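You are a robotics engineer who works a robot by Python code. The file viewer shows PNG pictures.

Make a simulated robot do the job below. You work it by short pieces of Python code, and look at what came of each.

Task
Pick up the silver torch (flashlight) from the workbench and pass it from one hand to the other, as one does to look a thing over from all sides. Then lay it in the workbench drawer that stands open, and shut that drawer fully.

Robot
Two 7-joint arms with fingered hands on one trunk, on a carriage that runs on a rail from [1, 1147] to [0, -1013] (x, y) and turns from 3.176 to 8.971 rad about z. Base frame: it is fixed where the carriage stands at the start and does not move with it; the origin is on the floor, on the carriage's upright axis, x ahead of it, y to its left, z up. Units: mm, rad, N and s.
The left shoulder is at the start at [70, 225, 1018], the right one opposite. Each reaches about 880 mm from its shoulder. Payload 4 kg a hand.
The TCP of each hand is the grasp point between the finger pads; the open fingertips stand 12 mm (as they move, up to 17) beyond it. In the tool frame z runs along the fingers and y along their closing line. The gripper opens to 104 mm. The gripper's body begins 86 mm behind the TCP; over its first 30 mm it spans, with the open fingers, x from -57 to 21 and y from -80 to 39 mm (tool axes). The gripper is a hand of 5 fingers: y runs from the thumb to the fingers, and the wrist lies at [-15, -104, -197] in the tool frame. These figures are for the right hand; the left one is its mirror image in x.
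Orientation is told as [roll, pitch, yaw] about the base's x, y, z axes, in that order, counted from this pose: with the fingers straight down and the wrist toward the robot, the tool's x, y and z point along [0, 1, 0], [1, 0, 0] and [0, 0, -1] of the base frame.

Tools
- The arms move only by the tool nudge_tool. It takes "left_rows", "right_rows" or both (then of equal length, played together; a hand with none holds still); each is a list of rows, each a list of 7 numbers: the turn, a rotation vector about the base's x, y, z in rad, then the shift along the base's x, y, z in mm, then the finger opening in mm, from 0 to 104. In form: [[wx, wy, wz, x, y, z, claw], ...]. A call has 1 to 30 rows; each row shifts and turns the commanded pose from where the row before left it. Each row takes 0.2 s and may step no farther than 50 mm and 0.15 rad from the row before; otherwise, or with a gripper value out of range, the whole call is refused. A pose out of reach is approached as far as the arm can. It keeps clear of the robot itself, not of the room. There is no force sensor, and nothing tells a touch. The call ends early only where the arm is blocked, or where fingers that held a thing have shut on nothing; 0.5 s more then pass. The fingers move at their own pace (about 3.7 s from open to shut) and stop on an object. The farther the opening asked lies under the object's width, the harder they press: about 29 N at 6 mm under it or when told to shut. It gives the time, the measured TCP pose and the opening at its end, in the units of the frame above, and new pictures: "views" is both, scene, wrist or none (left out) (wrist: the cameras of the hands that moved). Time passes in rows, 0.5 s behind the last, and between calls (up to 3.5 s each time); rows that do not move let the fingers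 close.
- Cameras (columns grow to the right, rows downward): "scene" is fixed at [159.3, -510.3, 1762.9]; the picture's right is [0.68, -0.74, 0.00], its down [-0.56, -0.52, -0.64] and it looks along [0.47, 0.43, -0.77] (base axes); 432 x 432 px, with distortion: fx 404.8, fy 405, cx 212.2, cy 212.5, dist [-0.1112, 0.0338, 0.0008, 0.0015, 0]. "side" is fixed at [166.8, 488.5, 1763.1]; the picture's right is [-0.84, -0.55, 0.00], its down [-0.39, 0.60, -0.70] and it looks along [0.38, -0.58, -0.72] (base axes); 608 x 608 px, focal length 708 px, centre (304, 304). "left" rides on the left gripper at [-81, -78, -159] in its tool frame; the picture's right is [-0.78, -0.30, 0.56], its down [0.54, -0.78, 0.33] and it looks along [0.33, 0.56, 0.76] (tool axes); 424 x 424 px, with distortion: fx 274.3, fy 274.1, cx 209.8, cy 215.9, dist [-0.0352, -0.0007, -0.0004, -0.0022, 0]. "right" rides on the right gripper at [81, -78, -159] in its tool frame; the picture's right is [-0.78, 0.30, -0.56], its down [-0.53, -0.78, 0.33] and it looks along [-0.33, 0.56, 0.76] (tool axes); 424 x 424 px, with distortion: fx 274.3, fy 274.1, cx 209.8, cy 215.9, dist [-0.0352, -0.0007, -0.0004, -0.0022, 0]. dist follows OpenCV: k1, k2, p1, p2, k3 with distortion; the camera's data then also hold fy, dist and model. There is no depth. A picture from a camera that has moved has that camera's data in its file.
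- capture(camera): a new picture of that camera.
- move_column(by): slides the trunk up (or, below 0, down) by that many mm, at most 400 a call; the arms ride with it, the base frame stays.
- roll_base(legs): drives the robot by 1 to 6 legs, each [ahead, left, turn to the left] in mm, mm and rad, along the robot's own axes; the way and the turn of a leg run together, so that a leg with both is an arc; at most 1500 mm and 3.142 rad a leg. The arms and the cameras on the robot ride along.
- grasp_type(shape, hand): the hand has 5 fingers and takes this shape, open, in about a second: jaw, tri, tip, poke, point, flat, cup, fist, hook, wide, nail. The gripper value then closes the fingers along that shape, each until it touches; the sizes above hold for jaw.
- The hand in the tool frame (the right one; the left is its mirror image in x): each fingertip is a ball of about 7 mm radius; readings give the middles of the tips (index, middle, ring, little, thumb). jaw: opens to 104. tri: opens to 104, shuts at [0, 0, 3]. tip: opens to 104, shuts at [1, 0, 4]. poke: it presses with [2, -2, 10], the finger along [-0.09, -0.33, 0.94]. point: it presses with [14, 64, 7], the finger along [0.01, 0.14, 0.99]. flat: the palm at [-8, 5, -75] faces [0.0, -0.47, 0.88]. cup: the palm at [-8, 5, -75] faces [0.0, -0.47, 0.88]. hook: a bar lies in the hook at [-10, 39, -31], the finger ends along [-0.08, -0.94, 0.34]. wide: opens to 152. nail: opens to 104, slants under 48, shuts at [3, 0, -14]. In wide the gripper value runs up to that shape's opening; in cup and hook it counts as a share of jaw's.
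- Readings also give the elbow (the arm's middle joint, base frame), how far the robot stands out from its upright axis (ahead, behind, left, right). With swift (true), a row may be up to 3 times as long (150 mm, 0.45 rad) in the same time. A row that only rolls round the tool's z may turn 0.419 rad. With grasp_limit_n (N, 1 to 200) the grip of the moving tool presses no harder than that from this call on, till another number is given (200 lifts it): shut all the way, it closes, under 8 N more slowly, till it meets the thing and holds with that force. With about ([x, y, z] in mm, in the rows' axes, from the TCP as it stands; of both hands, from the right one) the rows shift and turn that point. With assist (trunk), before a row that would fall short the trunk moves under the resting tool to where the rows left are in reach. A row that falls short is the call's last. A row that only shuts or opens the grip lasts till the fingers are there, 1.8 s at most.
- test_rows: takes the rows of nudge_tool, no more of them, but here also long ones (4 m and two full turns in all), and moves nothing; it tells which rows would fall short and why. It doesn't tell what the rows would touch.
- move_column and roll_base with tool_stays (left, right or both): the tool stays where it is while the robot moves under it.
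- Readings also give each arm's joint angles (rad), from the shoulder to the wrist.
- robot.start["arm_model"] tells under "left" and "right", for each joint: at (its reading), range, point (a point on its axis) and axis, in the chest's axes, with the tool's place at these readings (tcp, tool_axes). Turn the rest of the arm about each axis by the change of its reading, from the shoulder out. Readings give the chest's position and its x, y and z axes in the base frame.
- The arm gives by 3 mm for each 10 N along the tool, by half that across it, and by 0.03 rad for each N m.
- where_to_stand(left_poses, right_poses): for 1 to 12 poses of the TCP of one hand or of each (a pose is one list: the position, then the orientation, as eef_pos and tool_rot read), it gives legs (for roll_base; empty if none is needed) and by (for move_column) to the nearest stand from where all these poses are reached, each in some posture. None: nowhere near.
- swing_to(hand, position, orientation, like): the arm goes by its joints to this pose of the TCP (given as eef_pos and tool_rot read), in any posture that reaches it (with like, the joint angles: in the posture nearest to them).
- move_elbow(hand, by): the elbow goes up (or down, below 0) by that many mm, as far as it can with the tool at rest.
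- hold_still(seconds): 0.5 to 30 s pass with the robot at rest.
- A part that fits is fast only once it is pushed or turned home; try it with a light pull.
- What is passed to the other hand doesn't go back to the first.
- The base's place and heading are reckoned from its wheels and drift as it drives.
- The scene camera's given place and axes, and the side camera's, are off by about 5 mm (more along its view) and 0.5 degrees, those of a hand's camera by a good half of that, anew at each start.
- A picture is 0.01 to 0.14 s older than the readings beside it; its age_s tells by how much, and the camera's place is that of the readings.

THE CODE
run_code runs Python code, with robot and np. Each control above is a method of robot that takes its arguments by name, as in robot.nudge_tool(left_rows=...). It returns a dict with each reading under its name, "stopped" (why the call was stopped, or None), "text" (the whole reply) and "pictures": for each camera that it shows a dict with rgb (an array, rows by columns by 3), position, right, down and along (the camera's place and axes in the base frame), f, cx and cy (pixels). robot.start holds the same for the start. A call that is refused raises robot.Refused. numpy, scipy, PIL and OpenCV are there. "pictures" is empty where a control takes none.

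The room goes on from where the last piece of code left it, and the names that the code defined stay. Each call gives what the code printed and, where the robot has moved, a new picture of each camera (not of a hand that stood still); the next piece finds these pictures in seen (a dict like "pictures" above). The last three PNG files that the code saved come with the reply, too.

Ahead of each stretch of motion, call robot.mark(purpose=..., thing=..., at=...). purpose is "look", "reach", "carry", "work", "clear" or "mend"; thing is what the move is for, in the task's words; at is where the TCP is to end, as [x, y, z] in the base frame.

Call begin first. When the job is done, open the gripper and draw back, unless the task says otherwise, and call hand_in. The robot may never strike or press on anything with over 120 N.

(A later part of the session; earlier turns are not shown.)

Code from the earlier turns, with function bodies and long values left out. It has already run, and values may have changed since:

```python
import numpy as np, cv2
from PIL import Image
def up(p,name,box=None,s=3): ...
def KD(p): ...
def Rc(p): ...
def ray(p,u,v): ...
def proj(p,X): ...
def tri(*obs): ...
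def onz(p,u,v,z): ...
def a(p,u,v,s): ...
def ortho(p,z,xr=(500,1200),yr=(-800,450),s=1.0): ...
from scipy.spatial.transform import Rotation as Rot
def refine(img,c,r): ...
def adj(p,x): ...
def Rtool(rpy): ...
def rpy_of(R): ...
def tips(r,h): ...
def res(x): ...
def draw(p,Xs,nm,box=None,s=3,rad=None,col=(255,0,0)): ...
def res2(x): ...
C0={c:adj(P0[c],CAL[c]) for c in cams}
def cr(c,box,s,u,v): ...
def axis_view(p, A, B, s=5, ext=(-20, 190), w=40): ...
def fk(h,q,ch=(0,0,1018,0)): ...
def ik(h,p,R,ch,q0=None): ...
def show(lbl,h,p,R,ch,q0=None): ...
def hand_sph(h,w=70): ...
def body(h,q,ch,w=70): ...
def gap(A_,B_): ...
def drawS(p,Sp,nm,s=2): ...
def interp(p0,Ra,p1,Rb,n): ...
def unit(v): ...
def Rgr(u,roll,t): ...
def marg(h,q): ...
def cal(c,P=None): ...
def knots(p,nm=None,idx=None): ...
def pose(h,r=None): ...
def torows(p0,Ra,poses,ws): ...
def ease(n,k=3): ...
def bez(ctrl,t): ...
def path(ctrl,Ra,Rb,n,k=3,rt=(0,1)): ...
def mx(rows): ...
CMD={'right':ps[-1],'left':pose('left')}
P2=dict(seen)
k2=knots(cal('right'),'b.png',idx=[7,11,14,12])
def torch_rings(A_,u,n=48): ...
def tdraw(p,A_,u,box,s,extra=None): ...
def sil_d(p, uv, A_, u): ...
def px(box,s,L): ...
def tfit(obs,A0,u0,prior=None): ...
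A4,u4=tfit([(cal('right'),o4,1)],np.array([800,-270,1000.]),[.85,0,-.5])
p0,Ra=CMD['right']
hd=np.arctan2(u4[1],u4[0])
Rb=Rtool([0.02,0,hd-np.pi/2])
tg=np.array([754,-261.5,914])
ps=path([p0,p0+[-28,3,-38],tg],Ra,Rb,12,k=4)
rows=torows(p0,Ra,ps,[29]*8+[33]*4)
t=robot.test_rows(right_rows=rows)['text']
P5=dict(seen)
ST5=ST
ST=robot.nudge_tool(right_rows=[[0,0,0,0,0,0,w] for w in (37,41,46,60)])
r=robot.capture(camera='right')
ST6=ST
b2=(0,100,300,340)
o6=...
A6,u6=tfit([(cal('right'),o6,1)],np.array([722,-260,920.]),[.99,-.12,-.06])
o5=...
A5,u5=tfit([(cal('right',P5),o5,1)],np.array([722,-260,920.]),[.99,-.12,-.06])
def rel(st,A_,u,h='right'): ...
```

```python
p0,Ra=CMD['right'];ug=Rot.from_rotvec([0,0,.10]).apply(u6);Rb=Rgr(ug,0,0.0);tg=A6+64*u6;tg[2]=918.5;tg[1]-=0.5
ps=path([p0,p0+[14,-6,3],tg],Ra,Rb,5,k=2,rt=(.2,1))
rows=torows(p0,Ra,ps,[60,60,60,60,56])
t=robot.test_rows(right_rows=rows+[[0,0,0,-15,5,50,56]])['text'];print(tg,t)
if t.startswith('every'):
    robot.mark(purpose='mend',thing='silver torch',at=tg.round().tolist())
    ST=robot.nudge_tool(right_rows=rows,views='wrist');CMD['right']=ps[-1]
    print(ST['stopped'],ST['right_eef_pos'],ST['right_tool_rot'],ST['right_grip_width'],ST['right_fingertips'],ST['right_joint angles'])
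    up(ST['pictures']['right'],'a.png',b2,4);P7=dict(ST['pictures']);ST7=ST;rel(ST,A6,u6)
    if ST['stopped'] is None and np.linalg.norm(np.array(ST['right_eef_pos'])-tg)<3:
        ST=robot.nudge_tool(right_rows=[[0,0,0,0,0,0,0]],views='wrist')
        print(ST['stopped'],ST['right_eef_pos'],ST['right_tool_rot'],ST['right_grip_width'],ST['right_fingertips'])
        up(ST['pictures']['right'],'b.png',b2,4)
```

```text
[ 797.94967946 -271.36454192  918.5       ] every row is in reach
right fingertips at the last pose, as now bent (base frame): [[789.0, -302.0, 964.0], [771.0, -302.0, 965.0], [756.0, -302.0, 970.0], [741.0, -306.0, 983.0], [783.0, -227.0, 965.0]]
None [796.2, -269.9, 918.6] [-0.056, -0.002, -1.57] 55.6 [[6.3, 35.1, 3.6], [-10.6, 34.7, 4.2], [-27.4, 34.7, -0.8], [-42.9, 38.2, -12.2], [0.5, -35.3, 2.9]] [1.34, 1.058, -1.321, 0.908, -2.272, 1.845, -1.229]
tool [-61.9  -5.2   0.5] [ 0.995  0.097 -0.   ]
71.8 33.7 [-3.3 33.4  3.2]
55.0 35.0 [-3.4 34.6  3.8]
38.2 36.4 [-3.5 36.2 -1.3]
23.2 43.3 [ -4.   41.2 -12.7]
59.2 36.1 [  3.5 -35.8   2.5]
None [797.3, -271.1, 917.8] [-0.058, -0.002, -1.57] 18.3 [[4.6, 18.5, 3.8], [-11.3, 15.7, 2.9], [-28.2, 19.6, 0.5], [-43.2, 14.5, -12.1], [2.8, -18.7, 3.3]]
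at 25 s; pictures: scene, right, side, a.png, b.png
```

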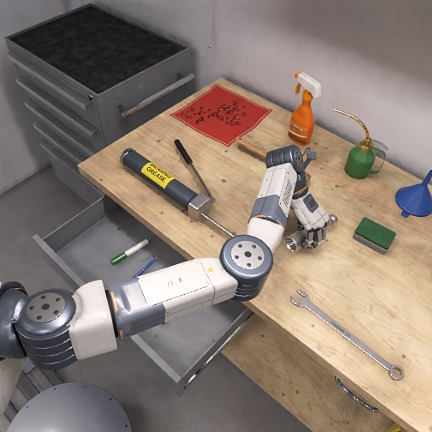

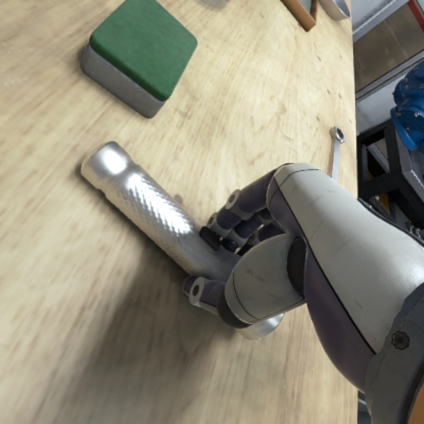

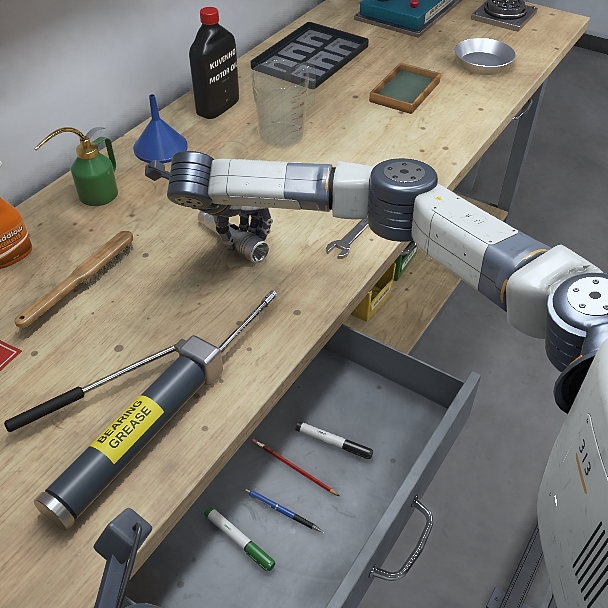

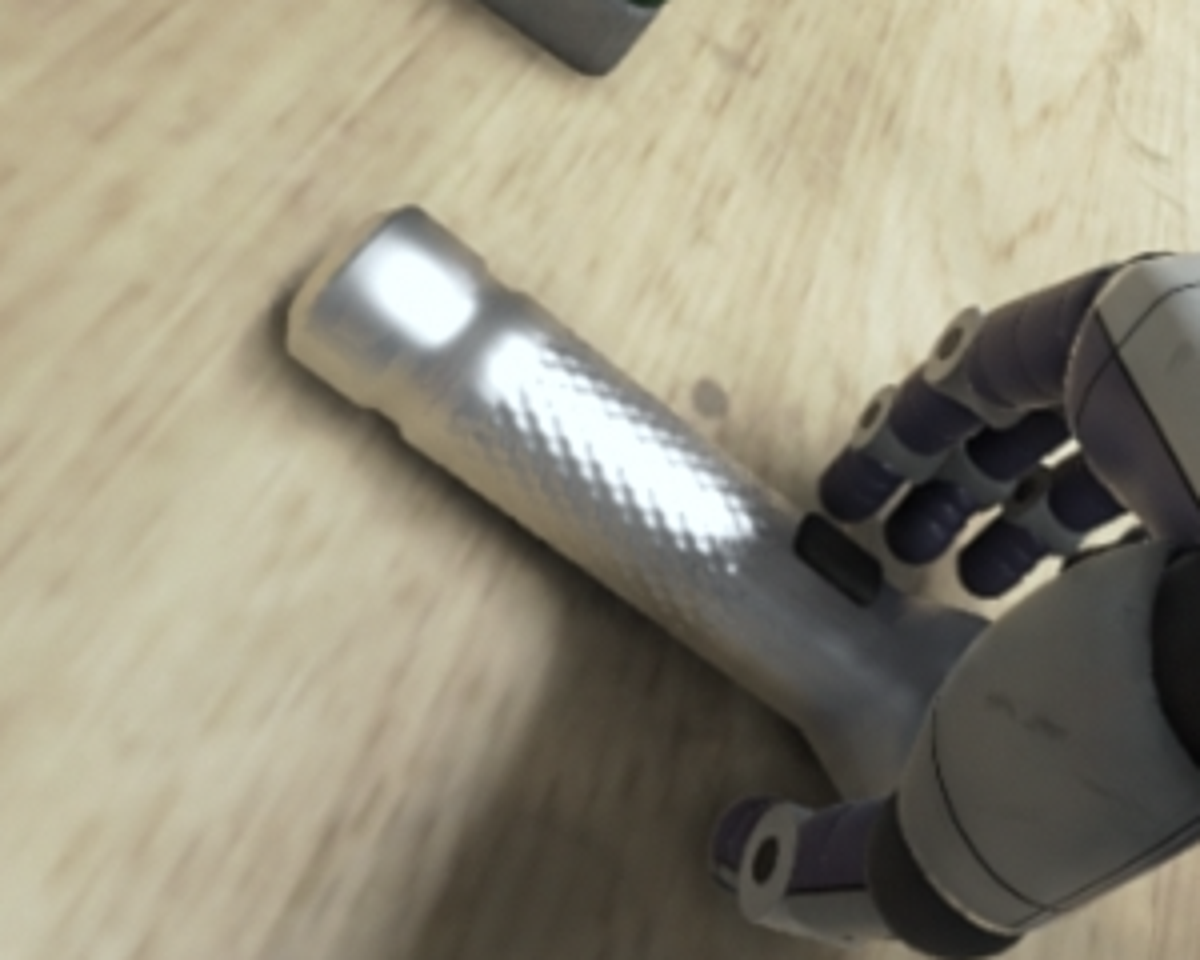

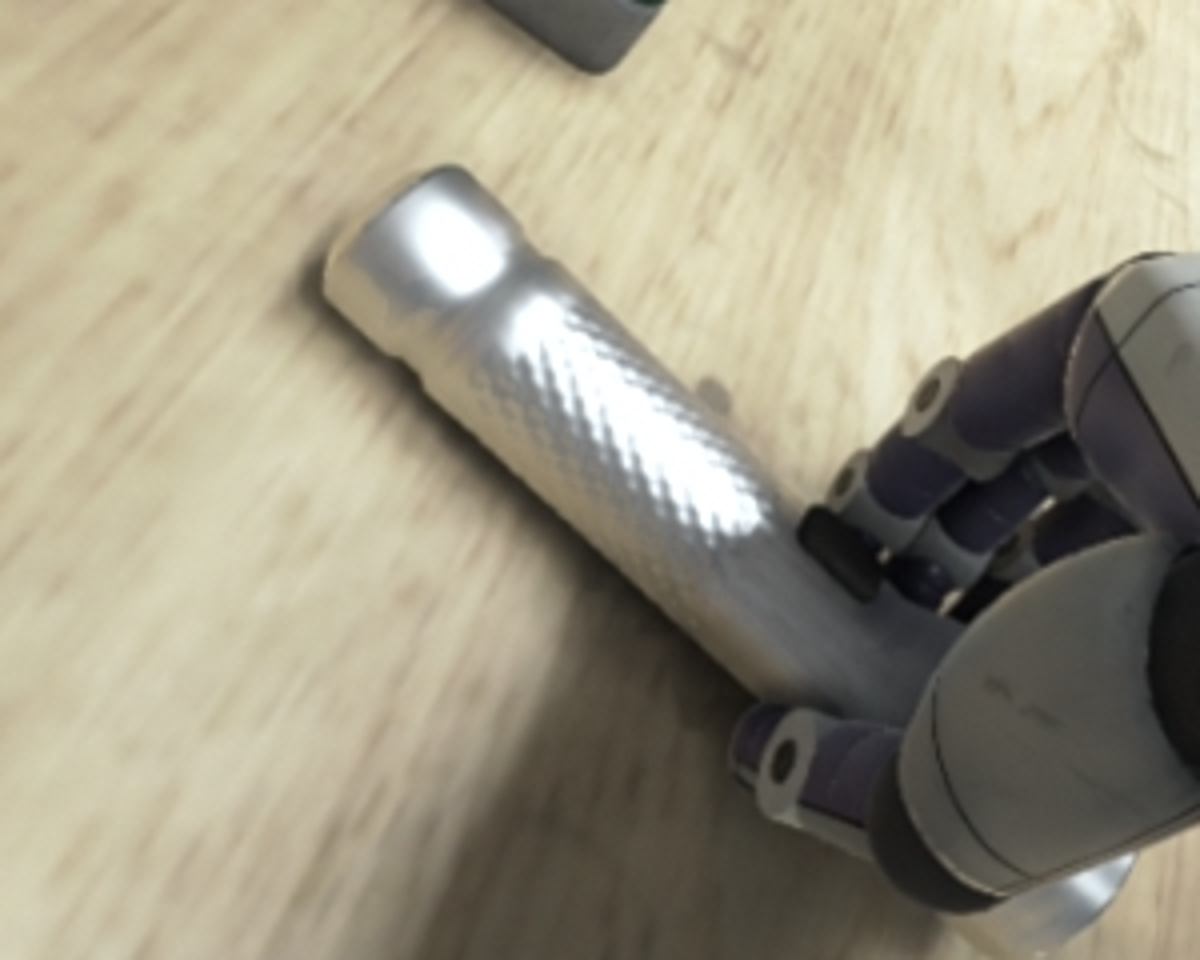

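```python
P8=dict(seen);ST8=ST
robot.mark(purpose='carry',thing='silver torch',at=[490,110,1000])
p0,Ra=CMD['right'];ps=path([p0,p0+[0,0,25],p0+[-15,6,50]],Ra,Ra,5,k=3)
rows=torows(p0,Ra,ps,0)
ST=robot.nudge_tool(right_rows=rows,views='wrist');CMD['right']=ps[-1]
print(ST['stopped'],ST['right_eef_pos'],ST['right_tool_rot'],ST['right_grip_width'],ST['right_fingertips'],ST['right_joint angles'])
up(ST['pictures']['right'],'a.png',b2,4)
```

```text
None [783.6, -263.0, 969.9] [-0.056, -0.002, -1.57] 16.5 [[8.3, 16.9, 4.2], [-10.1, 14.6, 3.4], [-26.3, 20.5, 0.4], [-42.1, 12.9, -11.8], [2.8, -18.7, 3.3]] [1.421, 1.107, -1.307, 1.03, -2.279, 1.972, -1.227]
at 26 s; pictures: scene, right, side, a.png
```

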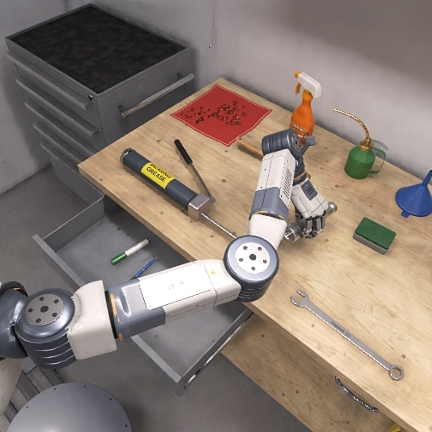

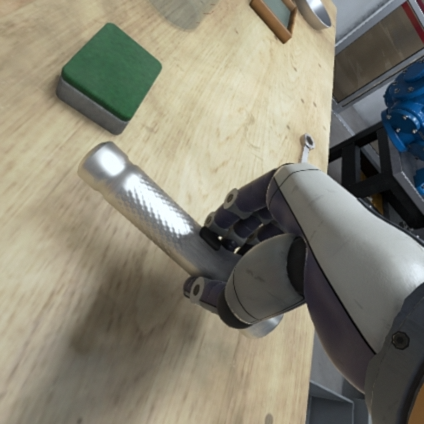

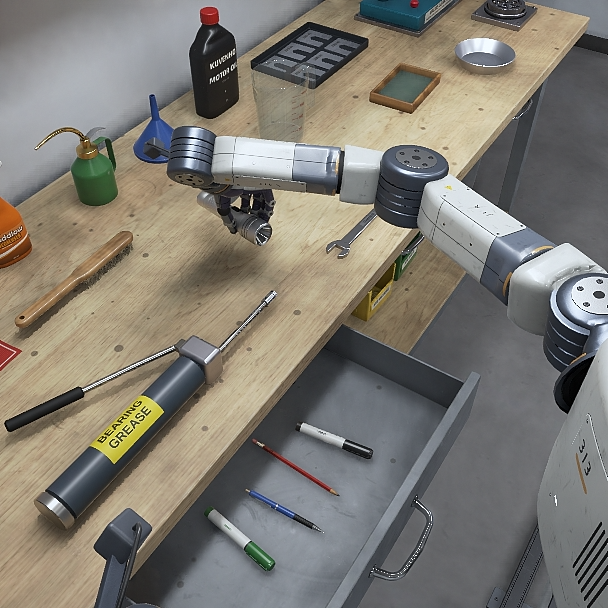

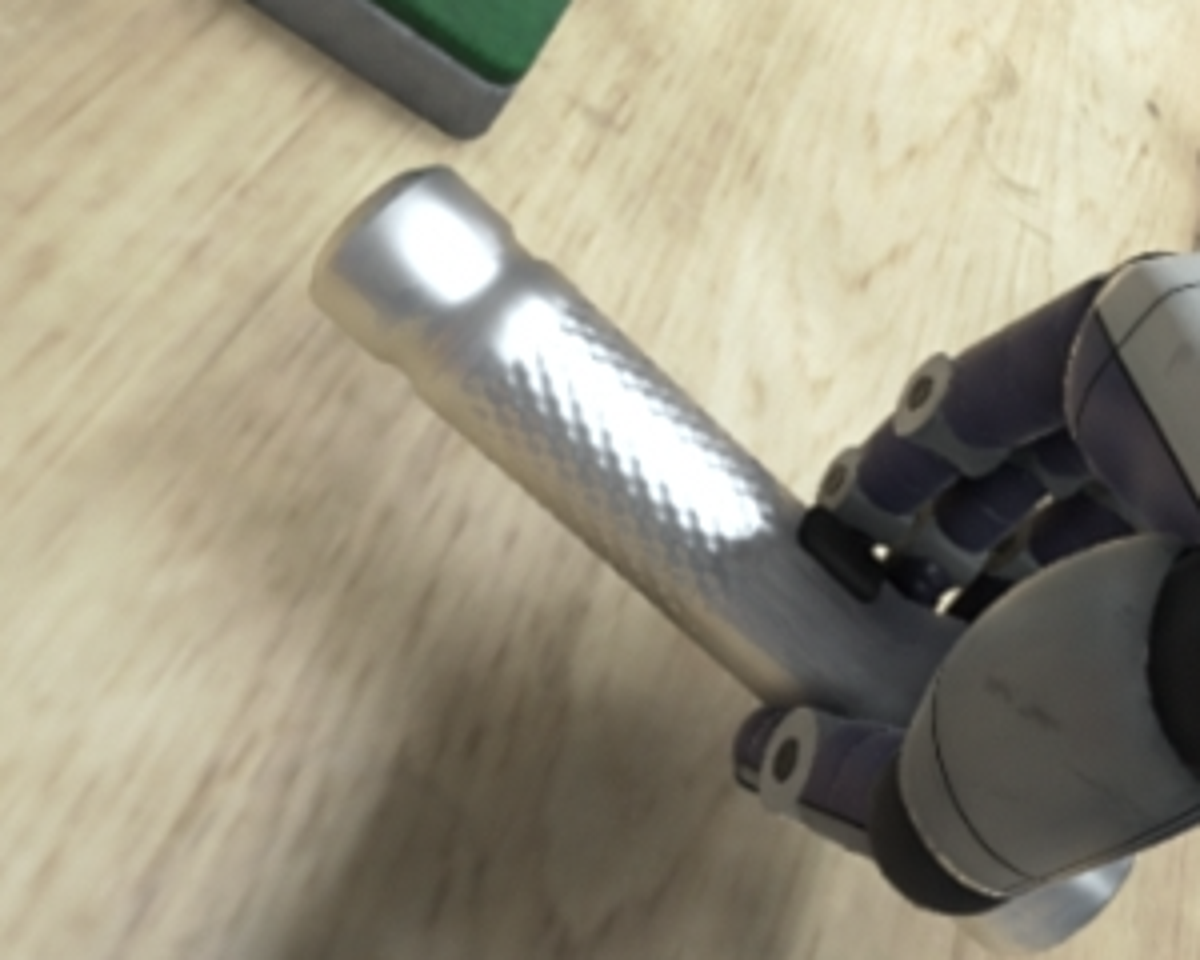

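```python
P9=dict(seen);ST9=ST
o9=px(b2,4,[(311,285),(330,237),(375,195),(435,166),(480,195),(600,310),(700,405),(780,488),(940,615),(1130,875),(1090,922),(1040,951),(740,682),(600,552),(450,425),(350,337)])
A9,u9=tfit([(cal('right'),o9,1)],np.array([722,-255,972.]),[.98,-.17,-.04]);print(A9,u9,A9+166*u9);rel(ST,A9,u9)
Image.fromarray(tdraw(cal('right'),A9,u9,b2,4,tips(ST,'right'))).save('a.png')
Image.fromarray(tdraw(cal('side'),A9,u9,(185,175,285,260),10,tips(ST,'right'))).save('b.png')
Image.fromarray(tdraw(cal('scene'),A9,u9,(265,185,355,265),10,tips(ST,'right'))).save('c.png')
```

```text
fit rms 0.34
[ 722.35860397 -251.16302676  973.48723391] [ 0.9830729  -0.18182597 -0.0225166 ] [ 885.54870486 -281.34613718  969.7494782 ]
tool [-61.3 -11.9  -0.2] [ 0.983  0.183 -0.032]
73.5 17.0 [-2.6 15.4  6.7]
55.1 17.5 [-2.9 16.4  5.3]
40.3 25.5 [-4.6 25.   1.9]
23.8 23.5 [ -4.2  20.4 -10.9]
61.7 19.2 [  3.5 -18.1   5.5]
at 26 s; pictures: a.png, b.png, c.png
```

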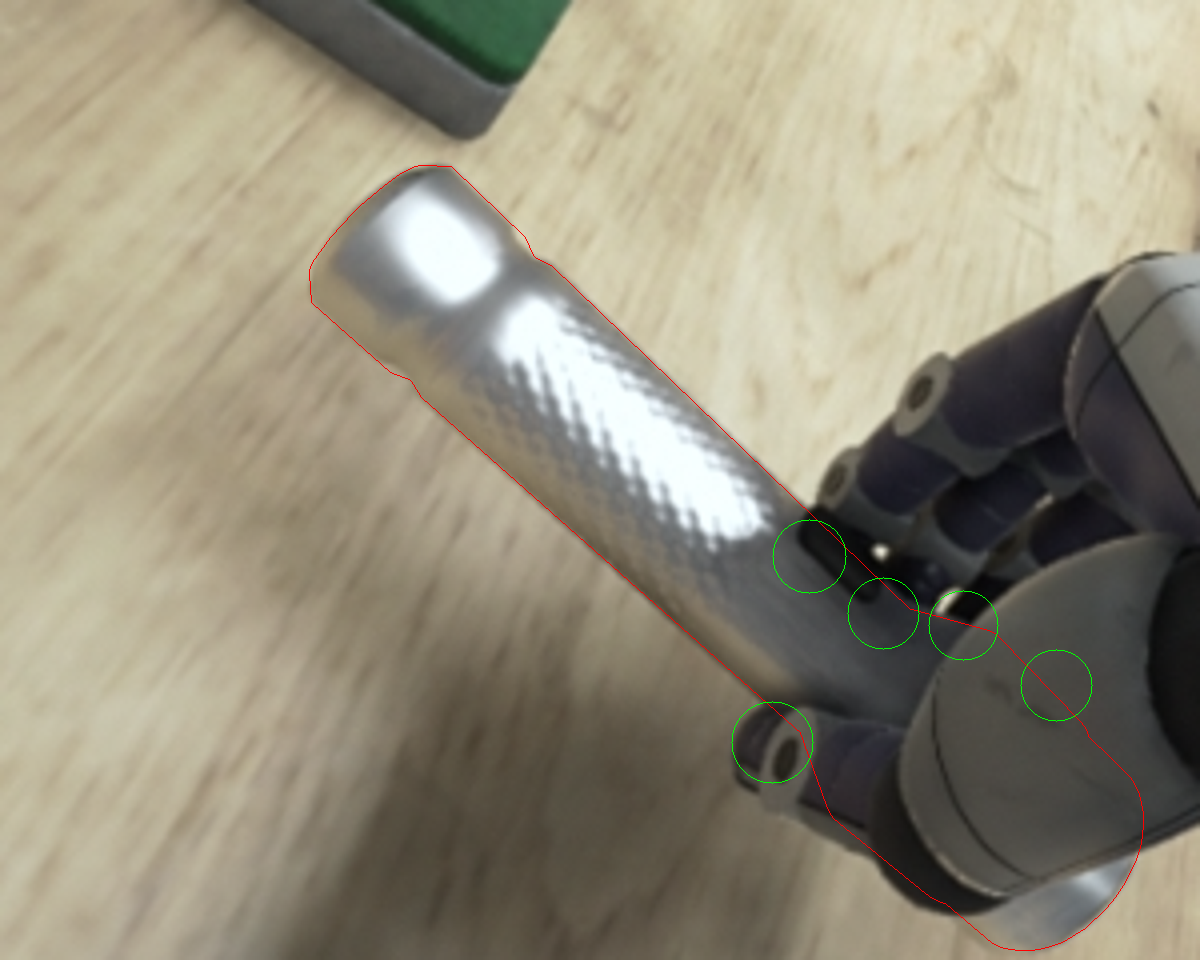

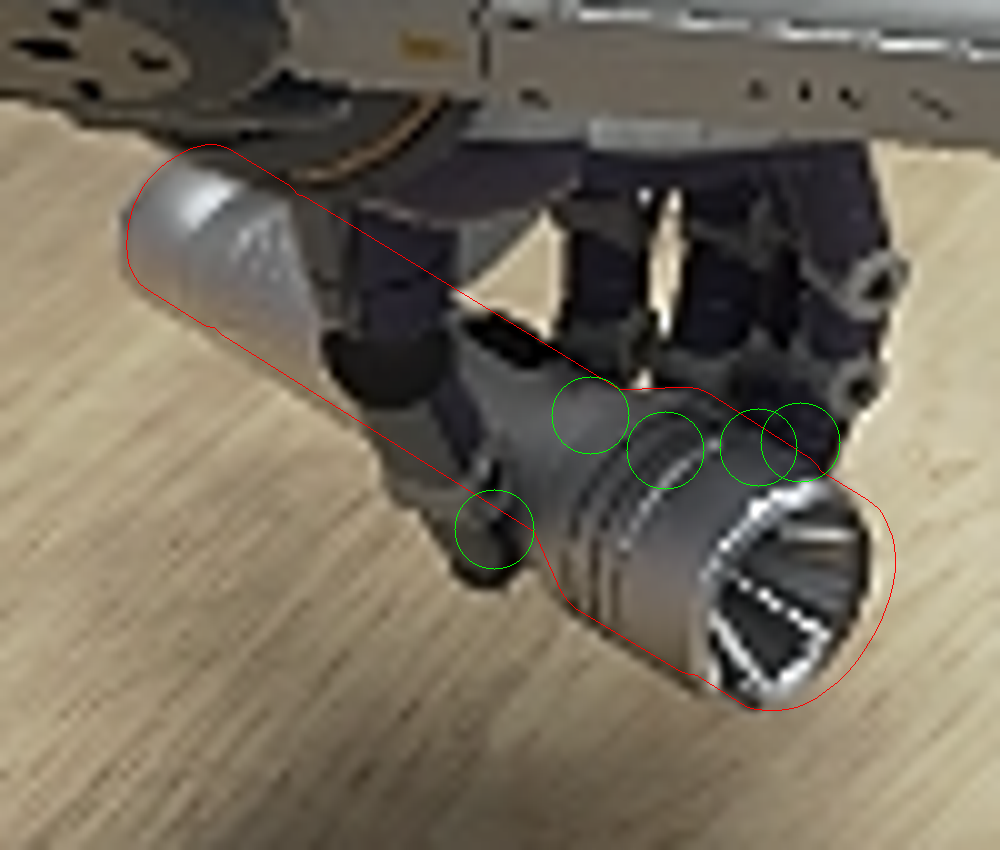

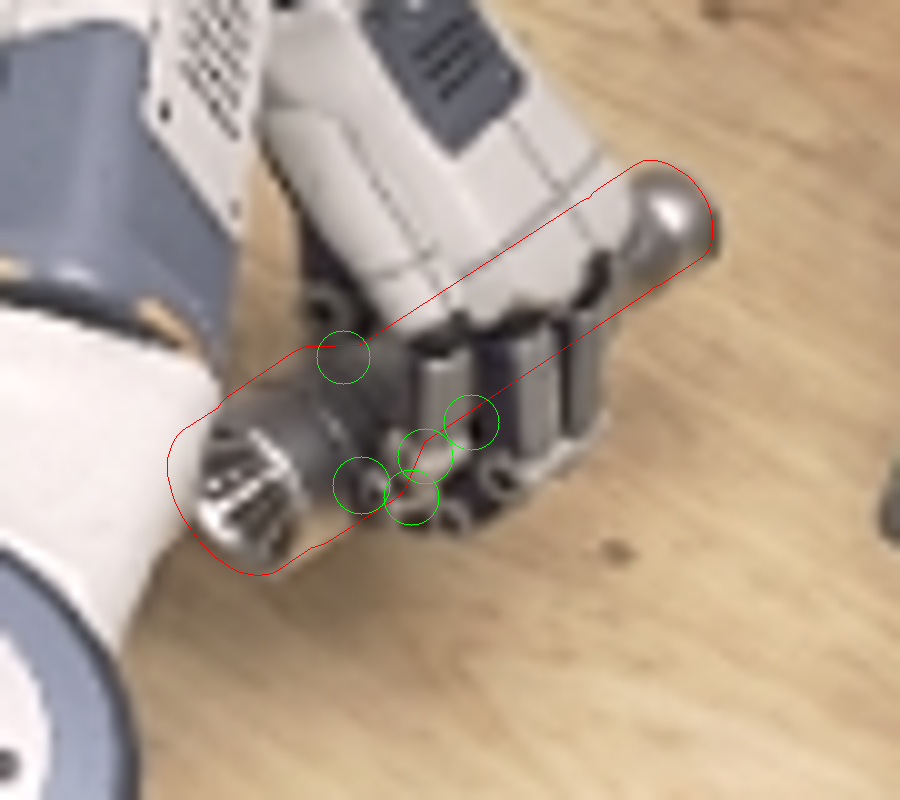

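```python
p,R=pose('right');At=R.T@(A9-p)+[0,0,.5];ut=R.T@u9
def align(a_,b_):
    c=np.cross(a_,b_);return Rot.from_rotvec(unit(c)*np.arctan2(np.linalg.norm(c),a_@b_)).as_matrix()
Q=align(np.array([1.,0,0]),ut)   # torch frame in the right tool frame
ch=(0,-1,1165,.599);qr0=np.array(ST['right_joint angles']);ql0=np.array(ST['left_joint angles'])
BOX={'bench':([558,-1800,857],[1300,414,899]),'front':([313,-274,730],[329,317,851]),'handle':([268,-48,786],[313,92,804]),'sideL':([329,306,735],[700,312,832]),'sideR':([329,-267,735],[700,-261,832]),'floor':([329,-267,730],[900,312,744])}
def envgap(Sp,B_=None):
    o={}
    for k,(lo,hi) in (B_ or BOX).items():
        d=np.linalg.norm(np.maximum(np.maximum(np.array(lo)-Sp[:,:3],Sp[:,:3]-np.array(hi)),0),axis=1)-Sp[:,3];o[k]=d.min()
    k=min(o,key=o.get);return k,round(o[k])
def HO(c,al,fr,fl,sl=104,el=0):
    u=np.array([np.cos(al)*np.cos(el),np.sin(al)*np.cos(el),np.sin(el)]);A_=np.array(c,float)-62*u
    Rr=Rgr(u,fr,0)@Q.T;return (A_-Rr@At,Rr),(A_+sl*u,Rgr(u,fl,0)),A_,u
for c in ([490,110,1000],):
  for al in (.6,.8,1.0):
    for fr,fl in ((0.2,-.9),(.2,-1.1),(.4,-.9),(.4,-1.1),(.4,-1.3),(.6,-1.1),(.6,-1.3)):
        (pr,Rr),(pl,Rl),A_,u=HO(c,al,fr,fl)
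        qr,er=ik('right',pr,Rr,ch,qr0);ql,el=ik('left',pl,Rl,ch,ql0)
        br_,bl_=body('right',qr,ch,24),body('left',ql,ch,60)
        print(al,fr,fl,round(er+el),'gap',round(gap(br_,bl_)),round(gap(body('right',qr,ch,60),body('left',ql,ch,24))),'cam',round(gap(br_[28:30],bl_)),round(gap(br_,bl_[28:30])),envgap(bl_),qr.round(2),ql.round(2))
```

```text
0.6 0.2 -0.9 0 gap 6 7 cam 76 126 ('bench', 74) [ 2.05  0.64 -1.99  2.02 -1.48  1.7  -0.49] [ 0.75  0.1  -0.75  1.51  1.74 -0.85 -0.98]
0.6 0.2 -1.1 0 gap 8 11 cam 82 136 ('front', 62) [ 2.05  0.64 -1.99  2.02 -1.48  1.7  -0.49] [ 0.62  0.03 -0.63  1.46  1.89 -0.88 -1.23]
0.6 0.4 -0.9 0 gap 8 11 cam 82 136 ('bench', 74) [ 1.95  0.81 -1.85  2.05 -1.51  1.64 -0.56] [ 0.75  0.1  -0.75  1.51  1.74 -0.85 -0.98]
0.6 0.4 -1.1 0 gap 12 13 cam 92 139 ('front', 62) [ 1.95  0.81 -1.85  2.05 -1.51  1.64 -0.56] [ 0.62  0.03 -0.63  1.46  1.89 -0.88 -1.23]
0.6 0.4 -1.3 0 gap 14 19 cam 98 140 ('front', 28) [ 1.95  0.81 -1.85  2.05 -1.51  1.64 -0.56] [ 0.53 -0.06 -0.53  1.37  2.06 -0.96 -1.48]
0.6 0.6 -1.1 0 gap 14 19 cam 98 140 ('front', 62) [ 1.82  0.95 -1.69  2.06 -1.5   1.57 -0.64] [ 0.62  0.03 -0.63  1.46  1.89 -0.88 -1.23]
0.6 0.6 -1.3 0 gap 16 20 cam 104 142 ('front', 28) [ 1.82  0.95 -1.69  2.06 -1.5   1.57 -0.64] [ 0.53 -0.06 -0.53  1.37  2.06 -0.96 -1.48]
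0.8 0.2 -0.9 0 gap 6 7 cam 76 126 ('bench', 78) [ 2.04  0.68 -1.96  2.06 -1.57  1.68 -0.66] [ 0.74  0.22 -0.87  1.7   1.49 -0.57 -0.67]
0.8 0.2 -1.1 0 gap 8 11 cam 82 136 ('front', 65) [ 2.04  0.68 -1.96  2.06 -1.57  1.68 -0.66] [ 0.54  0.11 -0.69  1.65  1.72 -0.62 -1.08]
0.8 0.4 -0.9 0 gap 8 11 cam 82 136 ('bench', 78) [ 1.93  0.83 -1.82  2.06 -1.55  1.63 -0.76] [ 0.74  0.22 -0.87  1.7   1.49 -0.57 -0.67]
0.8 0.4 -1.1 0 gap 12 13 cam 92 139 ('front', 65) [ 1.93  0.83 -1.82  2.06 -1.55  1.63 -0.76] [ 0.54  0.11 -0.69  1.65  1.72 -0.62 -1.08]
0.8 0.4 -1.3 0 gap 14 19 cam 98 140 ('front', 49) [ 1.93  0.83 -1.82  2.06 -1.55  1.63 -0.76] [ 0.89  0.35 -1.29  1.56  0.38  0.44  0.6 ]
0.8 0.6 -1.1 0 gap 14 19 cam 98 140 ('front', 65) [ 1.8   0.95 -1.68  2.04 -1.51  1.56 -0.86] [ 0.54  0.11 -0.69  1.65  1.72 -0.62 -1.08]
0.8 0.6 -1.3 0 gap 16 20 cam 104 142 ('front', 49) [ 1.8   0.95 -1.68  2.04 -1.51  1.56 -0.86] [ 0.89  0.35 -1.29  1.56  0.38  0.44  0.6 ]
1.0 0.2 -0.9 0 gap 6 7 cam 76 126 ('bench', 84) [ 2.01  0.73 -1.92  2.1  -1.65  1.66 -0.85] [ 0.86  0.36 -1.13  1.86  0.69 -0.32  0.26]
1.0 0.2 -1.1 0 gap 8 11 cam 82 136 ('bench', 78) [ 2.01  0.73 -1.92  2.1  -1.65  1.66 -0.85] [ 0.76  0.36 -1.12  1.81  0.56 -0.05  0.29]
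1.0 0.4 -0.9 0 gap 8 11 cam 82 136 ('bench', 84) [ 1.9   0.85 -1.79  2.07 -1.59  1.61 -0.96] [ 0.86  0.36 -1.13  1.86  0.69 -0.32  0.26]
1.0 0.4 -1.1 0 gap 12 13 cam 92 139 ('bench', 78) [ 1.9   0.85 -1.79  2.07 -1.59  1.61 -0.96] [ 0.76  0.36 -1.12  1.81  0.56 -0.05  0.29]
1.0 0.4 -1.3 0 gap 14 19 cam 98 140 ('front', 40) [ 1.9   0.85 -1.79  2.07 -1.59  1.61 -0.96] [ 0.67  0.33 -1.11  1.72  0.5   0.22  0.27]
1.0 0.6 -1.1 0 gap 14 19 cam 98 140 ('bench', 78) [ 1.78  0.95 -1.66  2.01 -1.51  1.55 -1.08] [ 0.76  0.36 -1.12  1.81  0.56 -0.05  0.29]
1.0 0.6 -1.3 0 gap 16 20 cam 104 142 ('front', 40) [ 1.78  0.95 -1.66  2.01 -1.51  1.55 -1.08] [ 0.67  0.33 -1.11  1.72  0.5   0.22  0.27]
at 26 s; pictures: none, as the robot has not moved
```

```python
(pr,Rr),(pl,Rl),Ah,uh=HO([480,110,1012],.7,.5,-1.1)
n=18
p0,Ra=CMD['right'];psr=path([p0,p0+[-50,45,85],pr+[80,-100,25],pr],Ra,Rr,n,k=5)
l0,La=pose('left');prel=pl-70*Rl[:,2];psl=path([l0,prel-90*Rl[:,2]+[0,0,30],prel],La,Rl,n,k=3)
rr=torows(p0,Ra,psr,0);rl=torows(l0,La,psl,np.linspace(102,60,n));print(mx(rr),mx(rl))
def simul(psr,psl,wr=24,wl=60,B_=None,verbose=True):
    qr=np.array(ST['right_joint angles']);ql=np.array(ST['left_joint angles']);c=(*ST['chest position'],np.arctan2(ST['chest axes'][0][1],ST['chest axes'][0][0]));g=[]
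    for i in range(len(psr or psl)):
        er=el=0
        if psr: qr,er=ik('right',*psr[i],c,qr)
        if psl: ql,el=ik('left',*psl[i],c,ql)
        b1,b2_=body('right',qr,c,wr),body('left',ql,c,wl);g.append((gap(b1,b2_),envgap(b1,B_)[1],envgap(b2_,B_)[1]))
        if verbose: print(i,round(er),round(el),'gap',round(g[-1][0]),envgap(b1,B_),envgap(b2_,B_),qr.round(1),ql.round(1))
    return np.min(g,0)
g=simul(psr,psl)
t=robot.test_rows(right_rows=rr+[[0]*7],left_rows=rl+[[0,0,0,*(pl-prel),60]])['text'];print(t)
if t.startswith('every') and g.min()>25 and mx(rl)[0]<.15:
    robot.mark(purpose='carry',thing='silver torch',at=pr.round().tolist())
    ST=robot.nudge_tool(right_rows=rr,left_rows=rl);CMD['right']=psr[-1];CMD['left']=psl[-1];print(ST['stopped'],ST['text'])
```

```text
(np.float64(0.072), np.float64(41.8)) (np.float64(0.111), np.float64(30.5))
0 0 0 gap 338 ('bench', 59) ('bench', 304) [ 1.8  1.1 -1.9  1.1 -2.   1.8 -1.1] [ 1.9  0.8 -1.4  1.7  1.4 -1.5  0.9]
1 0 0 gap 338 ('bench', 65) ('bench', 294) [ 1.8  1.1 -2.   1.1 -1.9  1.8 -1.1] [ 2.   0.8 -1.5  1.8  1.4 -1.4  0.9]
2 0 0 gap 338 ('bench', 74) ('bench', 282) [ 1.9  1.2 -2.   1.2 -1.9  1.8 -1.1] [ 1.9  0.8 -1.4  1.9  1.3 -1.3  1. ]
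3 0 0 gap 338 ('bench', 84) ('bench', 273) [ 1.9  1.2 -2.   1.3 -1.9  1.9 -1.1] [ 1.8  0.8 -1.4  1.9  1.3 -1.3  1. ]
4 0 0 gap 338 ('bench', 94) ('bench', 265) [ 2.   1.2 -2.   1.4 -1.9  1.9 -1.1] [ 1.8  0.8 -1.3  2.   1.2 -1.2  1. ]
5 0 0 gap 338 ('bench', 102) ('bench', 257) [ 2.   1.2 -2.   1.5 -1.8  1.9 -1.1] [ 1.7  0.8 -1.3  2.1  1.1 -1.1  1. ]
6 0 0 gap 338 ('bench', 108) ('bench', 250) [ 2.   1.2 -2.   1.6 -1.8  1.9 -1.1] [ 1.6  0.8 -1.2  2.1  1.1 -1.   1. ]
7 0 0 gap 338 ('bench', 111) ('bench', 243) [ 2.1  1.2 -2.   1.7 -1.7  1.9 -1. ] [ 1.5  0.8 -1.2  2.2  1.  -1.   1. ]
8 0 0 gap 322 ('bench', 113) ('bench', 235) [ 2.1  1.2 -2.   1.8 -1.7  1.9 -1. ] [ 1.4  0.8 -1.1  2.2  0.9 -0.9  0.9]
9 0 0 gap 275 ('bench', 112) ('bench', 227) [ 2.1  1.2 -2.   1.8 -1.6  1.9 -0.9] [ 1.2  0.8 -1.1  2.2  0.9 -0.8  0.8]
10 0 0 gap 230 ('bench', 111) ('bench', 216) [ 2.1  1.1 -2.   1.9 -1.5  1.8 -0.8] [ 1.1  0.7 -1.   2.2  0.9 -0.7  0.7]
11 0 0 gap 189 ('bench', 108) ('bench', 203) [ 2.1  1.1 -1.9  2.  -1.5  1.8 -0.8] [ 1.1  0.7 -1.   2.1  0.9 -0.6  0.6]
12 0 0 gap 154 ('bench', 104) ('bench', 190) [ 2.1  1.  -1.9  2.  -1.5  1.7 -0.7] [ 1.   0.7 -1.1  2.1  1.  -0.4  0.4]
13 0 0 gap 114 ('bench', 102) ('bench', 177) [ 2.   1.  -1.9  2.  -1.5  1.7 -0.7] [ 1.1  0.7 -1.2  2.   1.2 -0.2  0.2]
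14 0 0 gap 78 ('bench', 103) ('bench', 163) [ 2.   0.9 -1.9  2.1 -1.5  1.6 -0.7] [ 0.8  0.5 -0.9  2.   1.6 -0.4 -0.4]
15 0 0 gap 52 ('bench', 105) ('front', 145) [ 2.   0.9 -1.9  2.1 -1.5  1.6 -0.7] [ 0.6  0.4 -0.7  1.9  1.7 -0.6 -0.8]
16 0 0 gap 37 ('bench', 107) ('front', 125) [ 2.   0.9 -1.8  2.1 -1.5  1.6 -0.7] [ 0.6  0.3 -0.6  1.8  1.8 -0.7 -0.9]
17 0 0 gap 31 ('bench', 107) ('front', 116) [ 2.   0.9 -1.8  2.1 -1.5  1.6 -0.7] [ 0.6  0.2 -0.6  1.8  1.8 -0.8 -1. ]
every row is in reach
left fingertips at the last pose, as now bent (base frame): [[525.0, 112.0, 1062.0], [539.0, 122.0, 1063.0], [550.0, 135.0, 1066.0], [550.0, 158.0, 1072.0], [495.0, 157.0, 959.0]]
right fingertips at the last pose, as now bent (base frame): [[496.0, 110.0, 999.0], [483.0, 97.0, 1000.0], [477.0, 80.0, 999.0], [467.0, 68.0, 1012.0], [468.0, 125.0, 1017.0]]
None time_s: 30.6
left_eef_pos: [471.6, 186.2, 1043.8]
left_tool_rot: [-0.005, -1.107, -0.865]
left_grip_width: 60.5
left_shape: jaw
left_fingertips: [[-5.2, 36.5, 4.4], [11.2, 37.0, 3.2], [26.6, 38.0, -0.1], [42.0, 39.7, -11.6], [0.5, -38.3, 3.6]]
left_joint angles: [0.682, 0.368, -0.777, 1.765, 2.07, -0.6, -1.122]
left_elbow: [45.7, 437.4, 927.2]
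right_eef_pos: [479.8, 111.8, 1011.6]
right_tool_rot: [0.067, 0.494, -0.66]
right_grip_width: 16.4
right_shape: jaw
right_fingertips: [[5.3, 16.9, 3.9], [-11.4, 14.7, 3.7], [-26.6, 21.5, 0.6], [-44.2, 16.2, -12.3], [-0.9, -17.6, 2.7]]
right_joint angles: [1.74, 0.888, -1.562, 2.075, -1.55, 1.724, -0.67]
right_elbow: [512.3, -224.3, 1205.2]
left joints allow a turn about the tool's z of: [2.618, -0.349]
right joints allow a turn about the tool's z of: [4.189, -1.92]
trunk travel left (down, up): [-663.0, 277.0]
robot x, y, heading: [-1.8, -1.1, 0.592]
stands out: [875.0, 799.0, 1200.0, 1089.0]
chest position: [0.8, 1.5, 1168.9]
chest axes: [[0.8261, 0.5635, -0.0002], [-0.5635, 0.8261, 0.0001], [0.0002, 0.0, 1.0]]
at 31 s; pictures: scene, right, left, side
```

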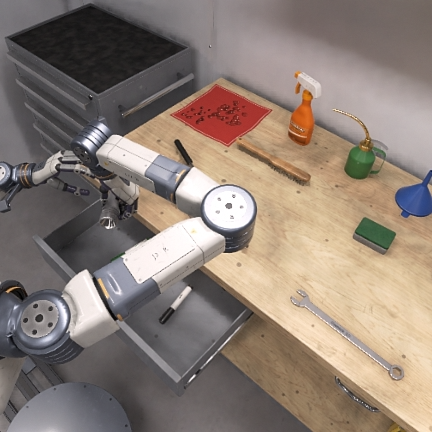

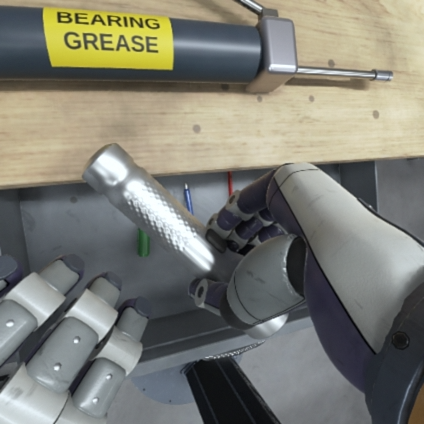

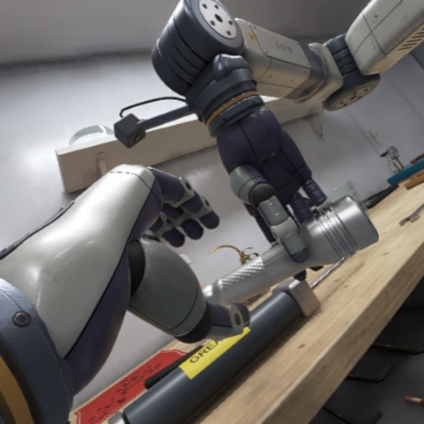

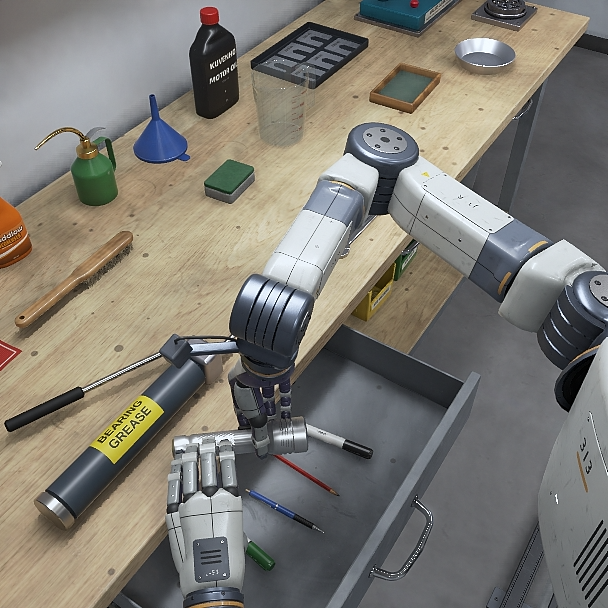

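```python
P10=dict(seen);ST10=ST
p,R=pose('right');A10=p+R@At;u10=R@ut;TT=np.vstack([tips(ST,'right'),tips(ST,'left')])
bl=(150,160,400,350);bsd=(150,390,330,510)
Image.fromarray(tdraw(cal('right'),A10,u10,b2,4,TT)).save('a.png')
Image.fromarray(tdraw(cal('left'),A10,u10,bl,5,TT)).save('b.png')
Image.fromarray(tdraw(cal('side'),A10,u10,bsd,7,TT)).save('c.png')
print(A10,u10,Ah,uh)
```

```text
[ 432.36962836   71.16853247 1013.33387509] [ 7.63464538e-01  6.45849638e-01 -3.79080792e-04] [ 432.57978439   70.05850339 1012.        ] [0.76484219 0.64421769 0.        ]
at 31 s; pictures: a.png, b.png, c.png
```

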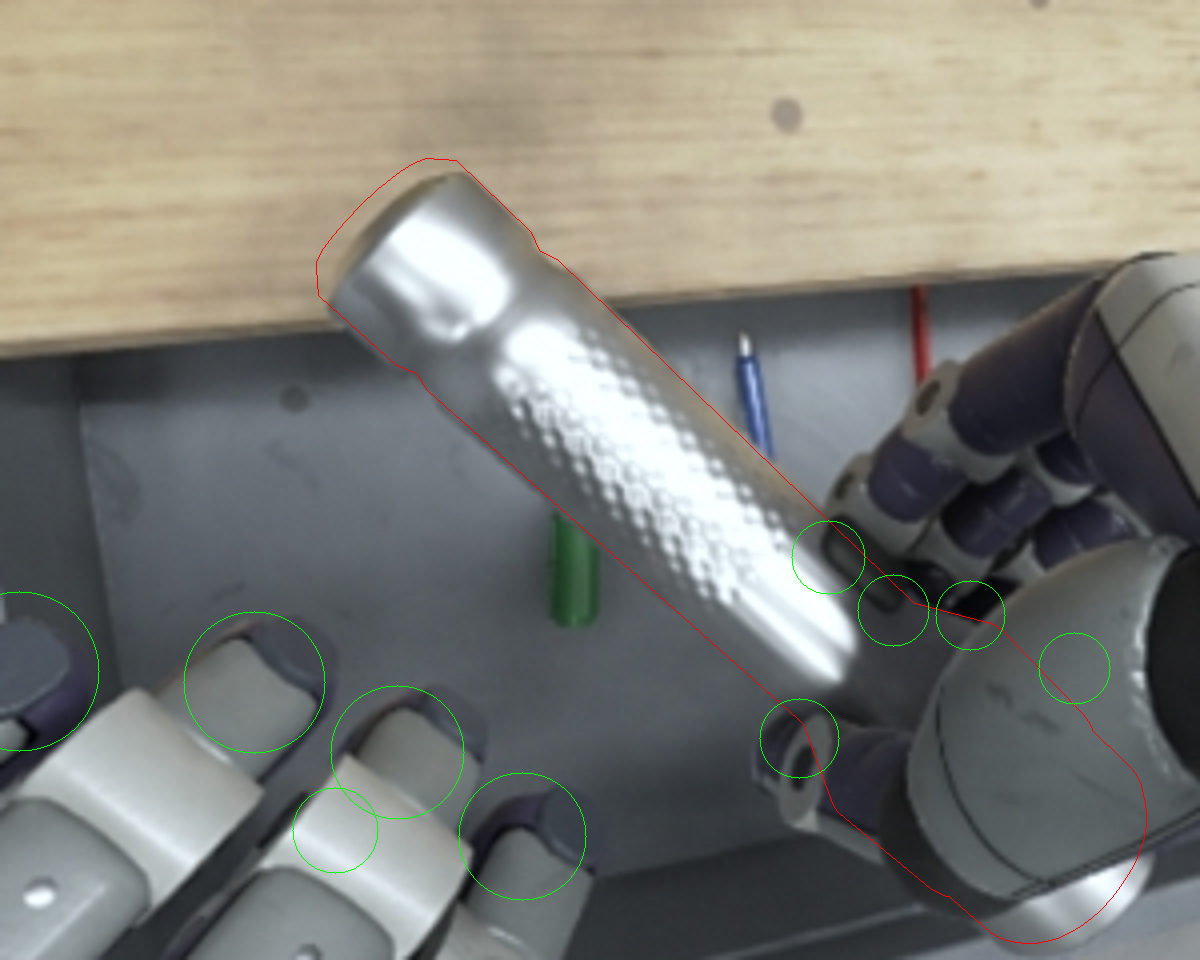

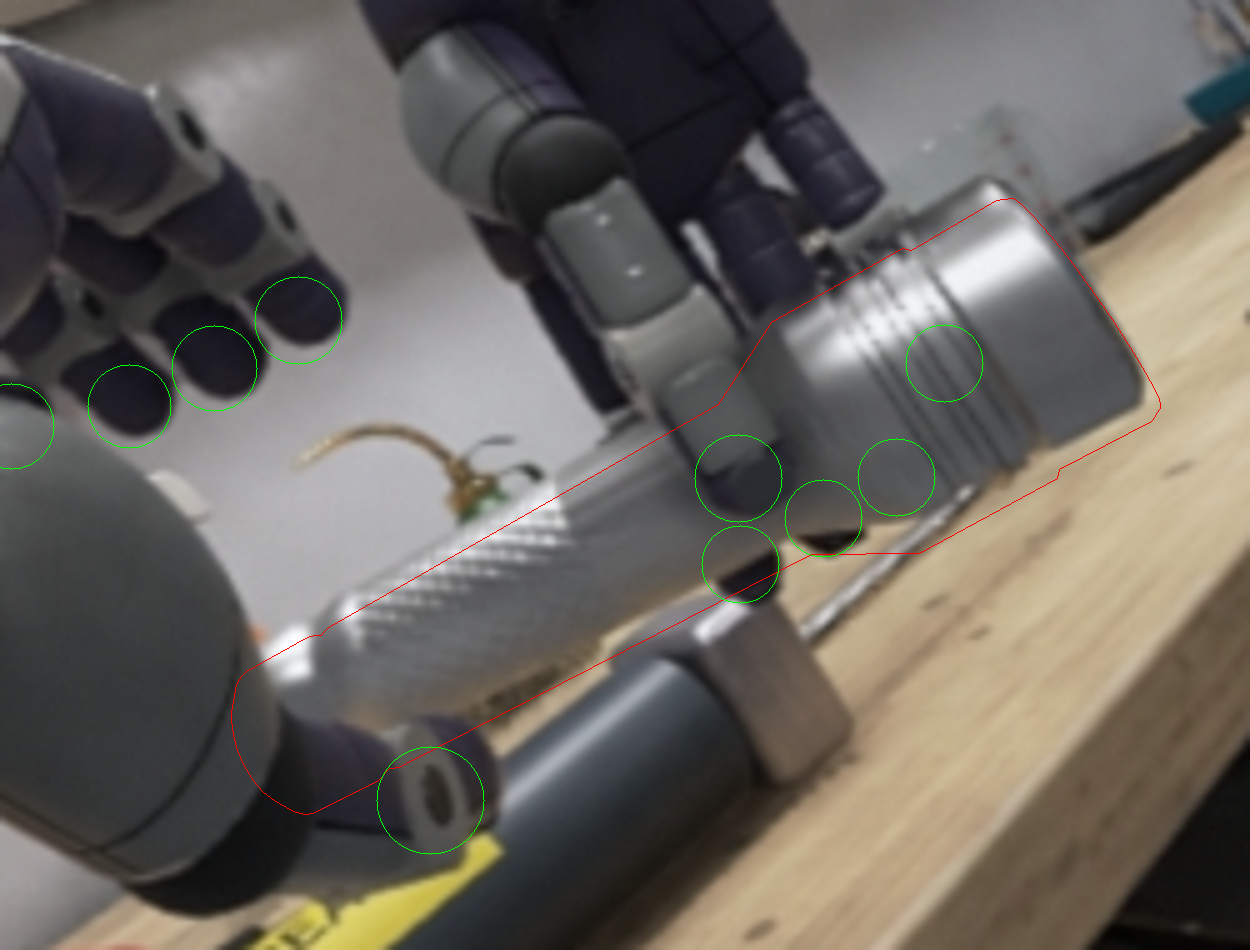

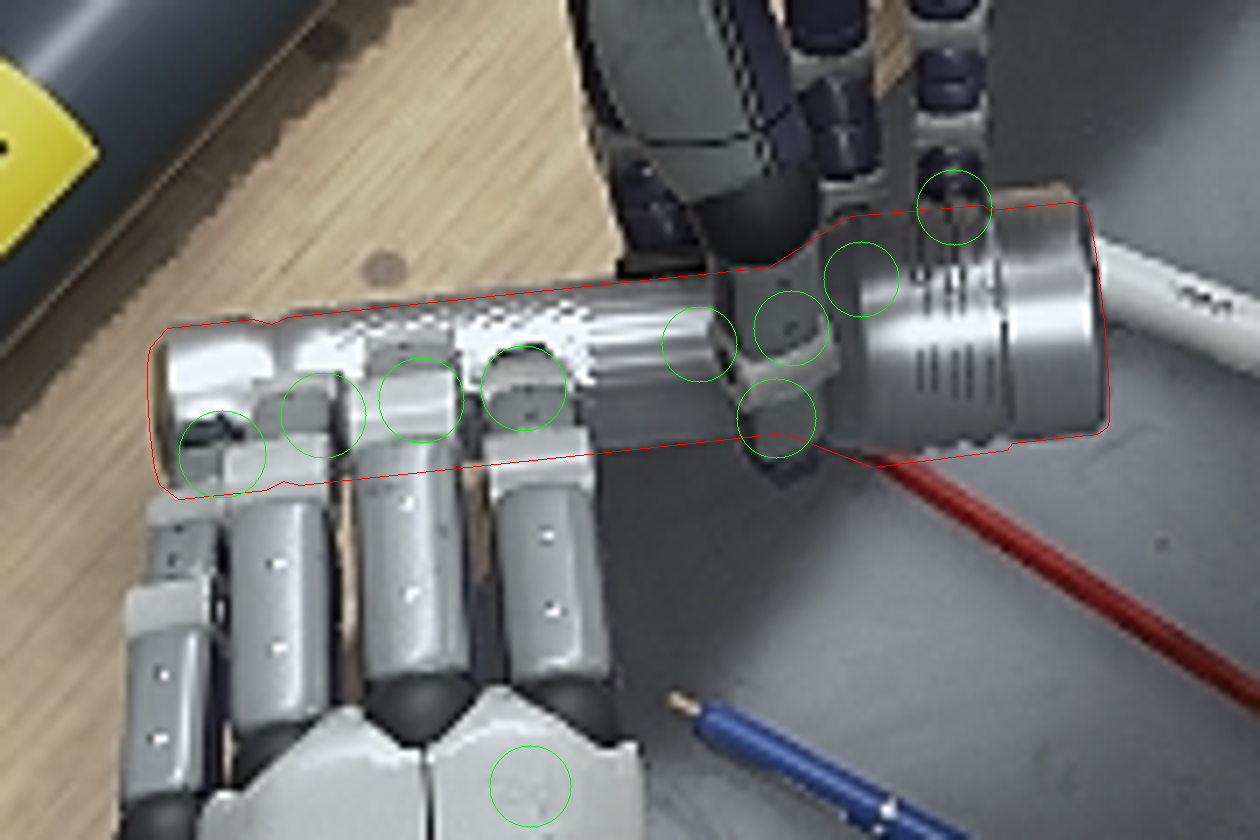

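```python
l0,La=CMD['left'];Rl=Rgr(u10,-1.1,0);pl=A10+101*u10+1.0*Rl[:,1]
psl=path([l0,pl],La,Rl,5,k=2);rl=torows(l0,La,psl,[60,60,57,54,51])
t=robot.test_rows(left_rows=rl)['text'];print(t,simul(None,psl,24,52,verbose=False))
if t.startswith('every'):
    robot.mark(purpose='reach',thing='silver torch',at=pl.round().tolist())
    ST=robot.nudge_tool(left_rows=rl,views='wrist');CMD['left']=psl[-1]
    print(ST['stopped'],pl,ST['left_eef_pos'],ST['left_grip_width'],ST['right_eef_pos'],ST['right_grip_width'])
    p,R=pose('right');rel(ST,p+R@At,R@ut,'left');up(ST['pictures']['left'],'a.png',(100,100,400,350),4)
    if ST['stopped'] is None and np.linalg.norm(np.array(ST['left_eef_pos'])-pl)<3.5:
        ST=robot.nudge_tool(left_rows=[[0]*7])
        print(ST['stopped'],ST['text'])
```

```text
every row is in reach
left fingertips at the last pose, as now bent (base frame): [[518.0, 117.0, 1045.0], [531.0, 128.0, 1045.0], [541.0, 141.0, 1048.0], [546.0, 158.0, 1055.0], [500.0, 148.0, 979.0]] [  9.6183618 109.         78.       ]
None [ 509.77275954  136.05325957 1014.18679522] [510.2, 136.7, 1015.5] 50.6 [479.9, 111.7, 1011.7] 16.3
tool [-101.7   -2.     1.1] [ 1.     0.    -0.002]
95.7 33.7 [-0.  33.6  2.5]
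112.8 36.1 [-0.  35.9  3.3]
128.2 34.9 [-0.  34.9 -0.4]
143.8 38.4 [ -0.   36.2 -12.9]
101.2 31.6 [  0.  -31.6   1.7]
None time_s: 34.2
left_eef_pos: [511.1, 135.7, 1014.4]
left_tool_rot: [0.0, -1.1, -0.869]
left_grip_width: 20.5
left_shape: jaw
left_fingertips: [[-7.0, 18.9, 4.1], [11.2, 19.1, 3.7], [28.5, 19.1, 0.2], [41.1, 15.1, -13.0], [-0.8, -17.8, 3.1]]
left_joint angles: [0.689, 0.216, -0.852, 1.627, 2.021, -0.56, -1.201]
left_elbow: [84.8, 399.8, 917.5]
right_eef_pos: [479.4, 110.0, 1011.5]
right_tool_rot: [0.062, 0.495, -0.66]
right_grip_width: 16.3
right_shape: jaw
right_fingertips: [[7.2, 16.0, 4.4], [-11.1, 13.4, 2.6], [-27.5, 19.2, 0.3], [-43.1, 15.4, -11.8], [0.0, -19.3, 2.5]]
right_joint angles: [1.738, 0.89, -1.562, 2.077, -1.548, 1.726, -0.672]
right_elbow: [512.6, -227.8, 1207.5]
left joints allow a turn about the tool's z of: [2.618, -0.349]
trunk travel left (down, up): [-663.0, 277.0]
robot x, y, heading: [-1.8, -1.1, 0.592]
stands out: [875.0, 799.0, 1200.0, 1089.0]
chest position: [0.8, 1.5, 1168.9]
chest axes: [[0.8261, 0.5635, -0.0002], [-0.5635, 0.8261, 0.0001], [0.0002, 0.0, 1.0]]
at 34 s; pictures: scene, left, side, a.png
```

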